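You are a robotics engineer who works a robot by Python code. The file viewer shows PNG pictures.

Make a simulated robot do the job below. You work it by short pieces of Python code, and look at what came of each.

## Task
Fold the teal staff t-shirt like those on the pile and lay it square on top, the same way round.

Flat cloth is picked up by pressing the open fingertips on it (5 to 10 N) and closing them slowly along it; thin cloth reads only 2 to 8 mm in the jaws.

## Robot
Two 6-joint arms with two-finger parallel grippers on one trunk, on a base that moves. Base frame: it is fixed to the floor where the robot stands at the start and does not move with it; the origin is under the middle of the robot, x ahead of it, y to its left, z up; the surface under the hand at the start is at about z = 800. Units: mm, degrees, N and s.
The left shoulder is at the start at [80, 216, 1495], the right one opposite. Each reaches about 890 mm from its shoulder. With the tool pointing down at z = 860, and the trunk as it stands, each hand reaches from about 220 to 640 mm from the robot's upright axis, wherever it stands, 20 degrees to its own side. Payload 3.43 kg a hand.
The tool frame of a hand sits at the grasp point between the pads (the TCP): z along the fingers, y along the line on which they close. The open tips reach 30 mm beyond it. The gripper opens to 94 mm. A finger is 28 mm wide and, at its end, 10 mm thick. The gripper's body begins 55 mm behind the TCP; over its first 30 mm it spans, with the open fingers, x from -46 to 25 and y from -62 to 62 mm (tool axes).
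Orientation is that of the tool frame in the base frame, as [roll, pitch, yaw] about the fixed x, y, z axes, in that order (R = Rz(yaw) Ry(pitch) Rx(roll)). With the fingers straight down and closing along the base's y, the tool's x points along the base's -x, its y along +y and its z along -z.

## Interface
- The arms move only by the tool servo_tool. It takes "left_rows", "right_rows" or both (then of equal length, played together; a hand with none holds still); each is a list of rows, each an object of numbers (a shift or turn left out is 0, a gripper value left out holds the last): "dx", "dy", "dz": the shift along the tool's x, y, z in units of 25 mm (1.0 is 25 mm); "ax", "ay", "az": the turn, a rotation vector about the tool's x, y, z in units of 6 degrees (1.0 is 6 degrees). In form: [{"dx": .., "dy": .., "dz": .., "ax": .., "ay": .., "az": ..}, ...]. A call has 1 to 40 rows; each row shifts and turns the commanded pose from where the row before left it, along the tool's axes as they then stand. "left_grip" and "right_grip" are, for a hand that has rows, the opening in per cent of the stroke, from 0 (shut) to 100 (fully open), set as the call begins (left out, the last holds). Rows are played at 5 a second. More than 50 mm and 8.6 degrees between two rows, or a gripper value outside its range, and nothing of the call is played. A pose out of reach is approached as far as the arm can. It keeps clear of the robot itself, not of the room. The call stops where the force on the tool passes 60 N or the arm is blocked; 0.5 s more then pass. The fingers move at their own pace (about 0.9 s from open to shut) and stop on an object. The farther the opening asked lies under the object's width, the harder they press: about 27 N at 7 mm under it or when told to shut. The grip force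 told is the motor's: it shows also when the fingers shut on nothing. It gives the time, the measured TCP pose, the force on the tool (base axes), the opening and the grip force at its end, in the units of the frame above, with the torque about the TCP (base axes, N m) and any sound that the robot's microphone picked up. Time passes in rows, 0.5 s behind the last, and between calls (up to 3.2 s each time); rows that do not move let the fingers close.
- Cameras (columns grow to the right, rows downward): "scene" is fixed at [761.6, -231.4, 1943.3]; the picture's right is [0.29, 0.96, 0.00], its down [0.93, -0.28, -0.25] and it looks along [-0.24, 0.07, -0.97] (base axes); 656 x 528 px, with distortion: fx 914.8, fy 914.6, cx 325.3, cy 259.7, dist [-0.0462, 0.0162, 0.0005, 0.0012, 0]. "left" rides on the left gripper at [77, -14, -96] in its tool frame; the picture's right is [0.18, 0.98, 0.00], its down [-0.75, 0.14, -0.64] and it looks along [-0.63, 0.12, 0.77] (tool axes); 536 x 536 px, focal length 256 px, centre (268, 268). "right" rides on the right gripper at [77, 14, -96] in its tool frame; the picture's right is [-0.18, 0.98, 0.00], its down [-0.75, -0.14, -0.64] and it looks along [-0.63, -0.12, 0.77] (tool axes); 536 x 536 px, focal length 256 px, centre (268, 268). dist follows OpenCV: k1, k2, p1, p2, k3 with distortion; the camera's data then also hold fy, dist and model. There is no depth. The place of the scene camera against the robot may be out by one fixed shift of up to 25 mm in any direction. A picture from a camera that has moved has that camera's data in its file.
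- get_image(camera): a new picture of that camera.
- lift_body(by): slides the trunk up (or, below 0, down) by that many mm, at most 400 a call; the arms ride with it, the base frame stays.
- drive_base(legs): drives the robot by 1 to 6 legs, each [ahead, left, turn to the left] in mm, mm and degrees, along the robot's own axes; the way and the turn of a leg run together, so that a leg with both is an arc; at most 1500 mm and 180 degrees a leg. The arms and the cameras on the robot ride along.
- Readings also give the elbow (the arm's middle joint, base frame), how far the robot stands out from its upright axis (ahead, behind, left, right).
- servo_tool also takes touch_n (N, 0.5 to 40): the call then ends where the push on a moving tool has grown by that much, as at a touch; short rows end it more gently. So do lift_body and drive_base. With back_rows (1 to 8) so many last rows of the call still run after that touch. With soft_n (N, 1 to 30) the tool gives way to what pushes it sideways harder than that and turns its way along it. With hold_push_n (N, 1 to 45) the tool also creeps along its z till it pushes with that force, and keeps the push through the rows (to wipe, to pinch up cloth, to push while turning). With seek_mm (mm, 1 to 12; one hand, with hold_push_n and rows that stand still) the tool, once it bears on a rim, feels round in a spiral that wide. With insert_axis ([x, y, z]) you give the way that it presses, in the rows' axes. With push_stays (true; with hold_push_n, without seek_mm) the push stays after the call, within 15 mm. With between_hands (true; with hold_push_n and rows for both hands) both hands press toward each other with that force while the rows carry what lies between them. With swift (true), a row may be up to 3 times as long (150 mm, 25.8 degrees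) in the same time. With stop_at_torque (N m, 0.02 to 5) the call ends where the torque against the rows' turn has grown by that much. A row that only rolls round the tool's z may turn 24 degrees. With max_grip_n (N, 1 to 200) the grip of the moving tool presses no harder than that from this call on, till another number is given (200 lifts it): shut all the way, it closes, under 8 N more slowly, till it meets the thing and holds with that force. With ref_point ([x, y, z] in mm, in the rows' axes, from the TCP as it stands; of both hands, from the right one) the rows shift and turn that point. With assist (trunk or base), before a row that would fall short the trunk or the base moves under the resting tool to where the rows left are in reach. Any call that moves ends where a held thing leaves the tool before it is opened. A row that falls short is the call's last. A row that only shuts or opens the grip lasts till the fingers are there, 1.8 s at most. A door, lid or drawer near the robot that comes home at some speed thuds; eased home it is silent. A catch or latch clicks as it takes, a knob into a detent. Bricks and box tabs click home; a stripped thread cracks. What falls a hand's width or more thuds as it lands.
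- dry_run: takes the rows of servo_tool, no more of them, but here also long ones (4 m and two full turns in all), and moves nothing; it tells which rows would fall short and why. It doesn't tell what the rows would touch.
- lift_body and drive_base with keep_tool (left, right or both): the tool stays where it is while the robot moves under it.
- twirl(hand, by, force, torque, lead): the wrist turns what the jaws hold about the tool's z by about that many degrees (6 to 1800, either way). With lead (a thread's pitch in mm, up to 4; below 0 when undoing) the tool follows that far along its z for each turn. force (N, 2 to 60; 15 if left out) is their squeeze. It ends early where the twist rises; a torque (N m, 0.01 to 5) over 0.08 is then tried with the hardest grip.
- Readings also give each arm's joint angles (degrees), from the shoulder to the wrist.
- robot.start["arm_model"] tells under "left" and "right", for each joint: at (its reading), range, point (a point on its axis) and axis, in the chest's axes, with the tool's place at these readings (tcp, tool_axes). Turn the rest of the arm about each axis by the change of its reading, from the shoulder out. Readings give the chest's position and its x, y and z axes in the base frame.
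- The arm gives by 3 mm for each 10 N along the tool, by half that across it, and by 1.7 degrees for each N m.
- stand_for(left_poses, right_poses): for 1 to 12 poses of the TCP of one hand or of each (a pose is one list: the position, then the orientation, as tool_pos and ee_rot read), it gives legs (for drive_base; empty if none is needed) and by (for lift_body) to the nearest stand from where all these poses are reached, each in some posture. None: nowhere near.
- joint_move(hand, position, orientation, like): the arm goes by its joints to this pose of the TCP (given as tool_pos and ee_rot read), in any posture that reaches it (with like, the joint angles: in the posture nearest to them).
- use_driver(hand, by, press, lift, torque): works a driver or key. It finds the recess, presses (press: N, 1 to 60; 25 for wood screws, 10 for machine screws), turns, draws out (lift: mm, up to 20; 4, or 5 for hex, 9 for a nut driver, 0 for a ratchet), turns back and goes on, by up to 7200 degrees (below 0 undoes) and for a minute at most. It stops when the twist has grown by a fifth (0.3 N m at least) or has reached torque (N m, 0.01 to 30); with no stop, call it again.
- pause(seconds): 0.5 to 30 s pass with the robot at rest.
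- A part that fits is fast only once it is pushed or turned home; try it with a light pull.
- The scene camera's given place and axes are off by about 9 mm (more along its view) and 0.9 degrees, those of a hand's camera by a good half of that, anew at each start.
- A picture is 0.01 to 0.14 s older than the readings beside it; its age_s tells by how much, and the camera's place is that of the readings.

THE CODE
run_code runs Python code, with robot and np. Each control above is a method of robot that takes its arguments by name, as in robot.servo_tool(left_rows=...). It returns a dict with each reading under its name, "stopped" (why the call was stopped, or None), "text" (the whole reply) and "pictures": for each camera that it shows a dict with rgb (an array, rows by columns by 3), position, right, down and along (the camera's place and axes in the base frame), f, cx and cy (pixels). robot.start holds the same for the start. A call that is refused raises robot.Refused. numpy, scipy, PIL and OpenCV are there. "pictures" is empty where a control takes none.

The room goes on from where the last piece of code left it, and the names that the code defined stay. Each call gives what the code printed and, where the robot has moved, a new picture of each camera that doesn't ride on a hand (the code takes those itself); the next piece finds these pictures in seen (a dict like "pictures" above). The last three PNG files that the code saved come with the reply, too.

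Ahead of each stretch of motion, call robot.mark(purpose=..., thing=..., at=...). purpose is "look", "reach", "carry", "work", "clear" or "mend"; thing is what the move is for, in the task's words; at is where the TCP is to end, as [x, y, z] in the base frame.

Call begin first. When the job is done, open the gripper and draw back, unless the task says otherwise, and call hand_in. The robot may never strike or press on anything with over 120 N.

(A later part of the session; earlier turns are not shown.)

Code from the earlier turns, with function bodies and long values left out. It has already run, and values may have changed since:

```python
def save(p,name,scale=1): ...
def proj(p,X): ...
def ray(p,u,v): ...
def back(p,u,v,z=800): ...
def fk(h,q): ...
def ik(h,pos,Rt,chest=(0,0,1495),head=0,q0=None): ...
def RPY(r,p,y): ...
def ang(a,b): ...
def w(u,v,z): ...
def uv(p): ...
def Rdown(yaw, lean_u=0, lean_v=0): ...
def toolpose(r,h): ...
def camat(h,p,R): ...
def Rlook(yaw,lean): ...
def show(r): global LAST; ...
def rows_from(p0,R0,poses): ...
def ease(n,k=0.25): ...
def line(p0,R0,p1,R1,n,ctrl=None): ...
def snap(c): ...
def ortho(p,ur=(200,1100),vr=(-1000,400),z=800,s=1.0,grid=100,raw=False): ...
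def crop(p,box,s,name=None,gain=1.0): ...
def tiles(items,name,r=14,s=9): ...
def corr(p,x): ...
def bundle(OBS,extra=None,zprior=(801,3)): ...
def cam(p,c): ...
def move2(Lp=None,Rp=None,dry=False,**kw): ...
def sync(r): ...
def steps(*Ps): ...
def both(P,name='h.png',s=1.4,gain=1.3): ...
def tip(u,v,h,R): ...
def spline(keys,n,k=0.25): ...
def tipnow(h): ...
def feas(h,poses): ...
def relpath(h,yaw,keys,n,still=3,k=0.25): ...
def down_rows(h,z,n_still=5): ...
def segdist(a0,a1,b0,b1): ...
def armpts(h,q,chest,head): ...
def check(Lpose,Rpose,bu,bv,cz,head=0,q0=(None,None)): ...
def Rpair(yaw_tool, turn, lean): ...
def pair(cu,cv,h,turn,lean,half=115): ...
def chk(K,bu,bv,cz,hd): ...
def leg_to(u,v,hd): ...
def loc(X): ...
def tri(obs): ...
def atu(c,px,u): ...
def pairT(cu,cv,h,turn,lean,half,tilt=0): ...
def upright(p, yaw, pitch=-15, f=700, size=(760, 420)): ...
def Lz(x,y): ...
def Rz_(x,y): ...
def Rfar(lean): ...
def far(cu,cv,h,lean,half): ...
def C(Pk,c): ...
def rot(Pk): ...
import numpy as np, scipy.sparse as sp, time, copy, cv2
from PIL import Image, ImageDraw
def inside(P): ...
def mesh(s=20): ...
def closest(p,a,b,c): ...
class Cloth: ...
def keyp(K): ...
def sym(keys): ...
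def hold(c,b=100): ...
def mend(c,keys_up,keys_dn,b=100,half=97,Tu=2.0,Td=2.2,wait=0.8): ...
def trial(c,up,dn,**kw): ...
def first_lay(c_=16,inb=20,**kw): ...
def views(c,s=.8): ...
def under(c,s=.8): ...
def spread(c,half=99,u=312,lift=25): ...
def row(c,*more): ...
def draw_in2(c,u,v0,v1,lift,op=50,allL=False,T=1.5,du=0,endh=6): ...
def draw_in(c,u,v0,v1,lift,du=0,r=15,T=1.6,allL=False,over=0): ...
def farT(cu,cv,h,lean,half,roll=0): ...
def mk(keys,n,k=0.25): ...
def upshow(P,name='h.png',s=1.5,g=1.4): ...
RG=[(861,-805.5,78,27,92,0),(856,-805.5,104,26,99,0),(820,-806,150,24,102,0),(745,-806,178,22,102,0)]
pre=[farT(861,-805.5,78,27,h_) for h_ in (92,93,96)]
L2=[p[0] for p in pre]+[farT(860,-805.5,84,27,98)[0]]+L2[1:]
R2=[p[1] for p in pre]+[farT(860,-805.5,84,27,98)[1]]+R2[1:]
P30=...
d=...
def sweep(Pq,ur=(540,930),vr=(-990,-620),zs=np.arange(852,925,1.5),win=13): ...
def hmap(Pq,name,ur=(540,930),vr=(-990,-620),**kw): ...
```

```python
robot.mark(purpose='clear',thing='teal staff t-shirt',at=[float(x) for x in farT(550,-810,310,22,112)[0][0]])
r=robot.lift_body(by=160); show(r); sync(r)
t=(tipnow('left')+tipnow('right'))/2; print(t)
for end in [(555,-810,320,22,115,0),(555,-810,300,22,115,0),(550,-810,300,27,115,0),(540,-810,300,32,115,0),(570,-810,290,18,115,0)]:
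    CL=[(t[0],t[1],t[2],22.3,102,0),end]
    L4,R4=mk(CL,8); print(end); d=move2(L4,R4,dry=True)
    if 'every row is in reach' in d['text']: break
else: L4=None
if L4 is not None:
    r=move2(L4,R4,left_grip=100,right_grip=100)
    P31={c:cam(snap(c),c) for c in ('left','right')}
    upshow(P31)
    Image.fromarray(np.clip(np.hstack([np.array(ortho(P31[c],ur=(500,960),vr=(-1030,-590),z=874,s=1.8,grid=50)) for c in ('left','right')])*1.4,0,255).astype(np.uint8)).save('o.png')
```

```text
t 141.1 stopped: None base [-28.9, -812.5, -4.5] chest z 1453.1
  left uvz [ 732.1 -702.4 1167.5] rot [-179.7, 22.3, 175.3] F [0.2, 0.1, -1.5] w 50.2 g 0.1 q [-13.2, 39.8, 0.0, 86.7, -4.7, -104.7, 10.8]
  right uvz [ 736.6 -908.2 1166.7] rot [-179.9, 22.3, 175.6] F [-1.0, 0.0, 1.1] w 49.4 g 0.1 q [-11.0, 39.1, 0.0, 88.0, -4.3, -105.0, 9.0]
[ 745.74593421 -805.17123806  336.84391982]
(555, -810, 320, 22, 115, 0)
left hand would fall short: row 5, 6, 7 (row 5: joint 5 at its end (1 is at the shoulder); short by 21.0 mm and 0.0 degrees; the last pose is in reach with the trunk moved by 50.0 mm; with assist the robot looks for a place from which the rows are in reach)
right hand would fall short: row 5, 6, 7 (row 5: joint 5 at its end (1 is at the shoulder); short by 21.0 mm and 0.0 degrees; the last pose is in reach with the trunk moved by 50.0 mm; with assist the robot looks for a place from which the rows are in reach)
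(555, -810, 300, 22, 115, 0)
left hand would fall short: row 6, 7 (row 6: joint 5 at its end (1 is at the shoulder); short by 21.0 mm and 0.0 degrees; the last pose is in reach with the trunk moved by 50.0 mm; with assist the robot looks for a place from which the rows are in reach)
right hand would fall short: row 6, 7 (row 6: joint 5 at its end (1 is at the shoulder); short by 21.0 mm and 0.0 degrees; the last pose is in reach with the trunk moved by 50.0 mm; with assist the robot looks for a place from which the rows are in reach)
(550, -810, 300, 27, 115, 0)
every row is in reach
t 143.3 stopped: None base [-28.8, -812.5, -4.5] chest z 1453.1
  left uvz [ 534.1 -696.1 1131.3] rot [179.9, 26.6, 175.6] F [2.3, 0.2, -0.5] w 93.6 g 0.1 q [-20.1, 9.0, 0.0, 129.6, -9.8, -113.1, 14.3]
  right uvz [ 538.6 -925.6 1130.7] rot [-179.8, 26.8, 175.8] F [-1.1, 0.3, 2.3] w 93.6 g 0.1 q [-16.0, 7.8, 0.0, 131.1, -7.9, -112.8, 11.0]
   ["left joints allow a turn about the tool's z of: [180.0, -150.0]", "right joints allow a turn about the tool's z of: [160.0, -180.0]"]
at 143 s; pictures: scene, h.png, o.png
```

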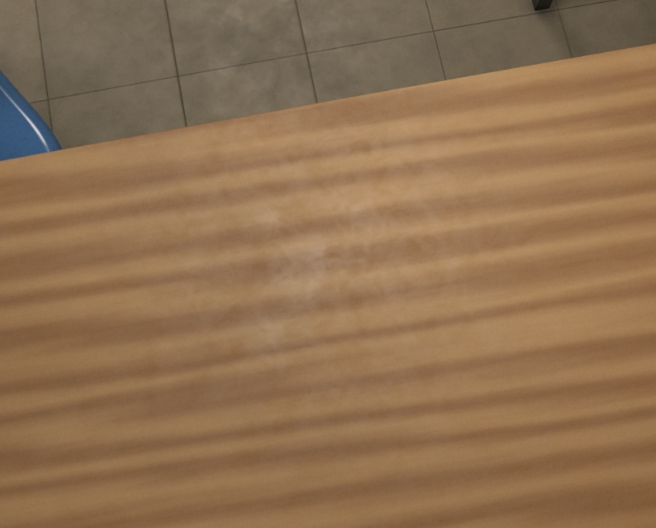

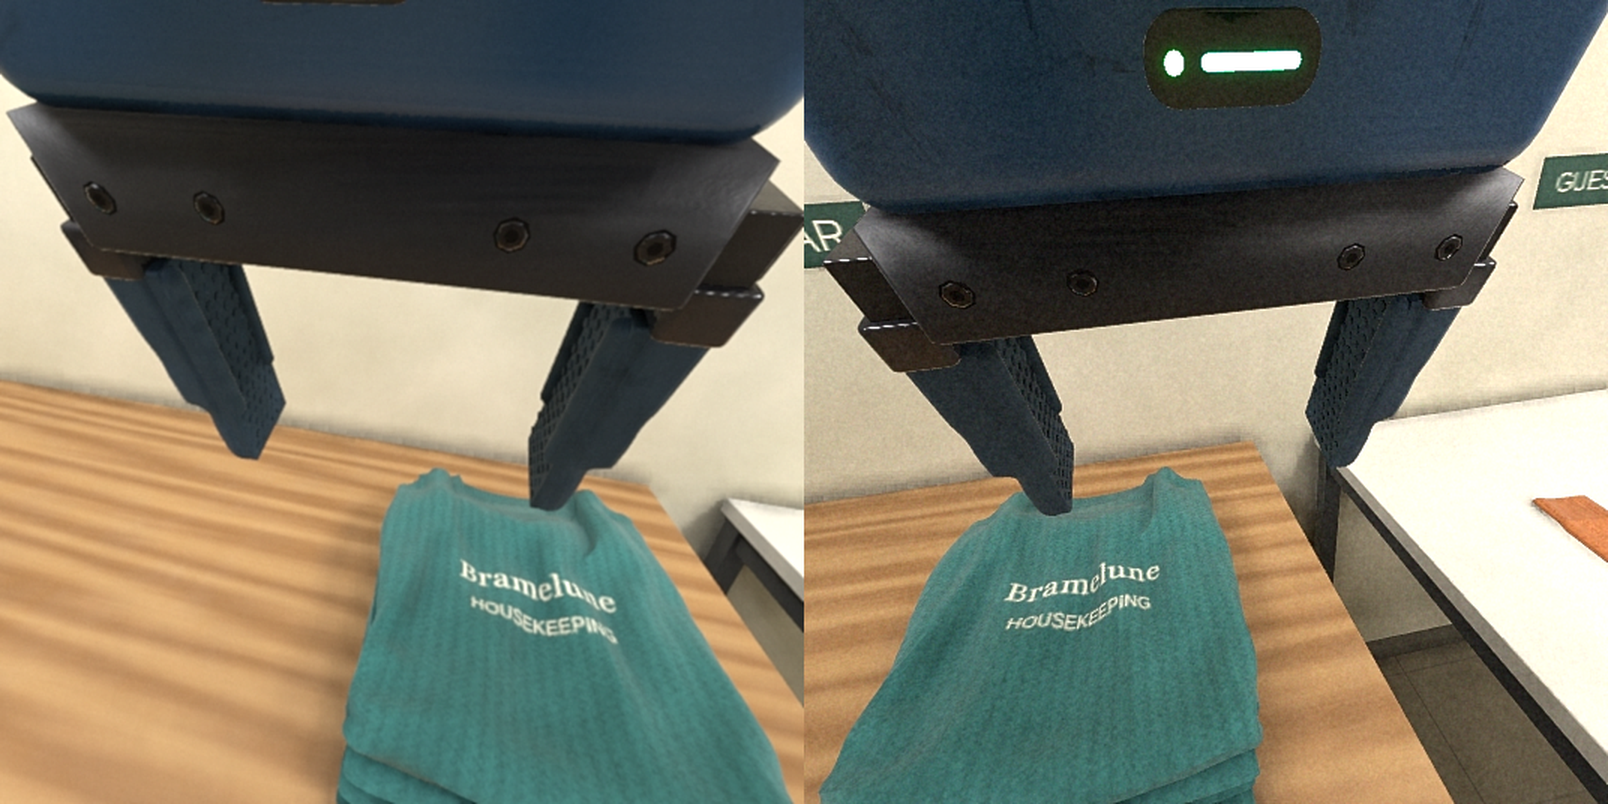

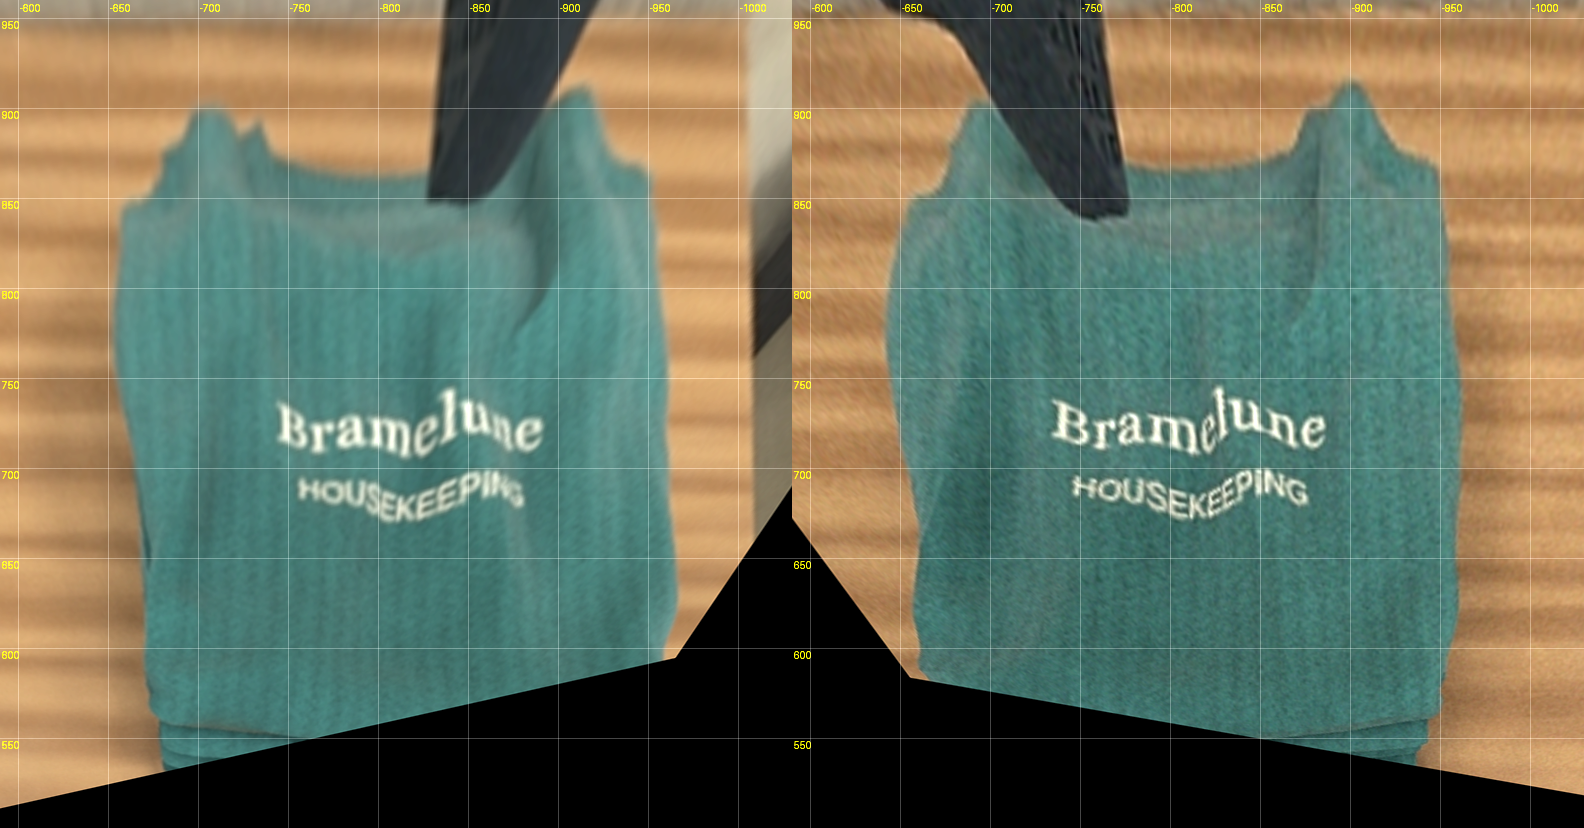

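```python
_=hmap(P31,'a.png',ur=(550,920))
for c in ('left','right'):
    im=ortho(P31[c],ur=(540,930),vr=(-1010,-610),z=874,s=1,raw=True).astype(int); m=(im[...,1]>im[...,0]+12)&(im[...,1]>50)
    print(c,[(u,int(-610-np.where(m[930-u])[0][0 if c=='left' else -1])) for u in range(570,860,35)])
```

```text
900  16   .   .   .   .  37   3   4   6   .   .  -9   9  25  10   0
880  31  27  40   1   1   .  61  18  19  54  31   .  39  16  13  10
860  13  40  30   3   .   3  63   4   .   .   .   .   .   .  15  24
840  19  21  -4  -4   .  18   6  -6  10  -3   .  22  36   .   .  36
820   1   1  21  -6  27  27  25  22  -6  40  34  27  40   .   .  48
800   .  -1  -6  40  33  31  42  31  43  21  33  33  37  15   .  63
780  28   0  40  39  45  25   3  31  54  39  36  36  37  12  -9   .
760  -9  36  37  36  25  22  24  22  34  34  33  36  31  33   .  19
740  30  36  52  27  25  21  22  21  30  31  16  22  27  33   .  34
720  34  37  40  25  25  21  22   7  30  30  16  19  21   7  37  18
700  30  39  40  24  25  21  22  21  18  30  19  19  22   6  21  31
680  34   .  42  22  27  27  25  13  13  27  28  19  24  24   1  27
660  24   .  43  22  27  27  24  12  13  25  25  21  22  22  25  30
640  63   .  46  22  25  27  24  12  30  16  27  21  19  21  24   .
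620   .   .  30  24  27  27  21  12  10  15  22  21  19  21  25   .
600   .   .  31  28  31  28  21  12  12  15  21  52   .   .  39   .
580   .  42   .   .   .  61   .  15  61   .   .   .   .   .   .   .
560   .   .   .   .   .   .   .  21  63   .   .   .   .   .   .   .
left [(570, -673), (605, -671), (640, -670), (675, -669), (710, -665), (745, -657), (780, -655), (815, -658), (850, -674)]
right [(570, -950), (605, -956), (640, -959), (675, -957), (710, -960), (745, -960), (780, -955), (815, -953), (850, -948)]
at 143 s; pictures: a.png
```

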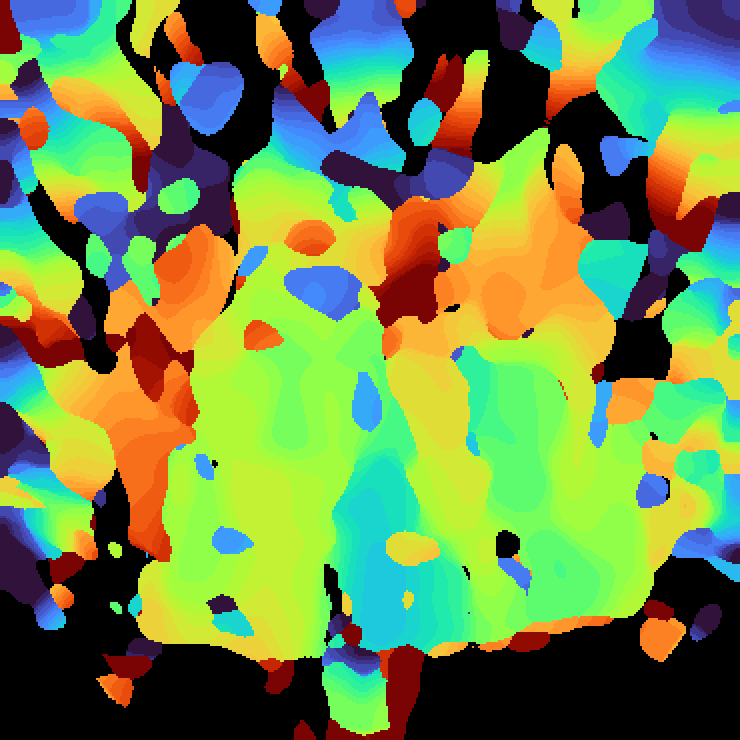

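Request:
hand_in()

```text
Handed in.
```

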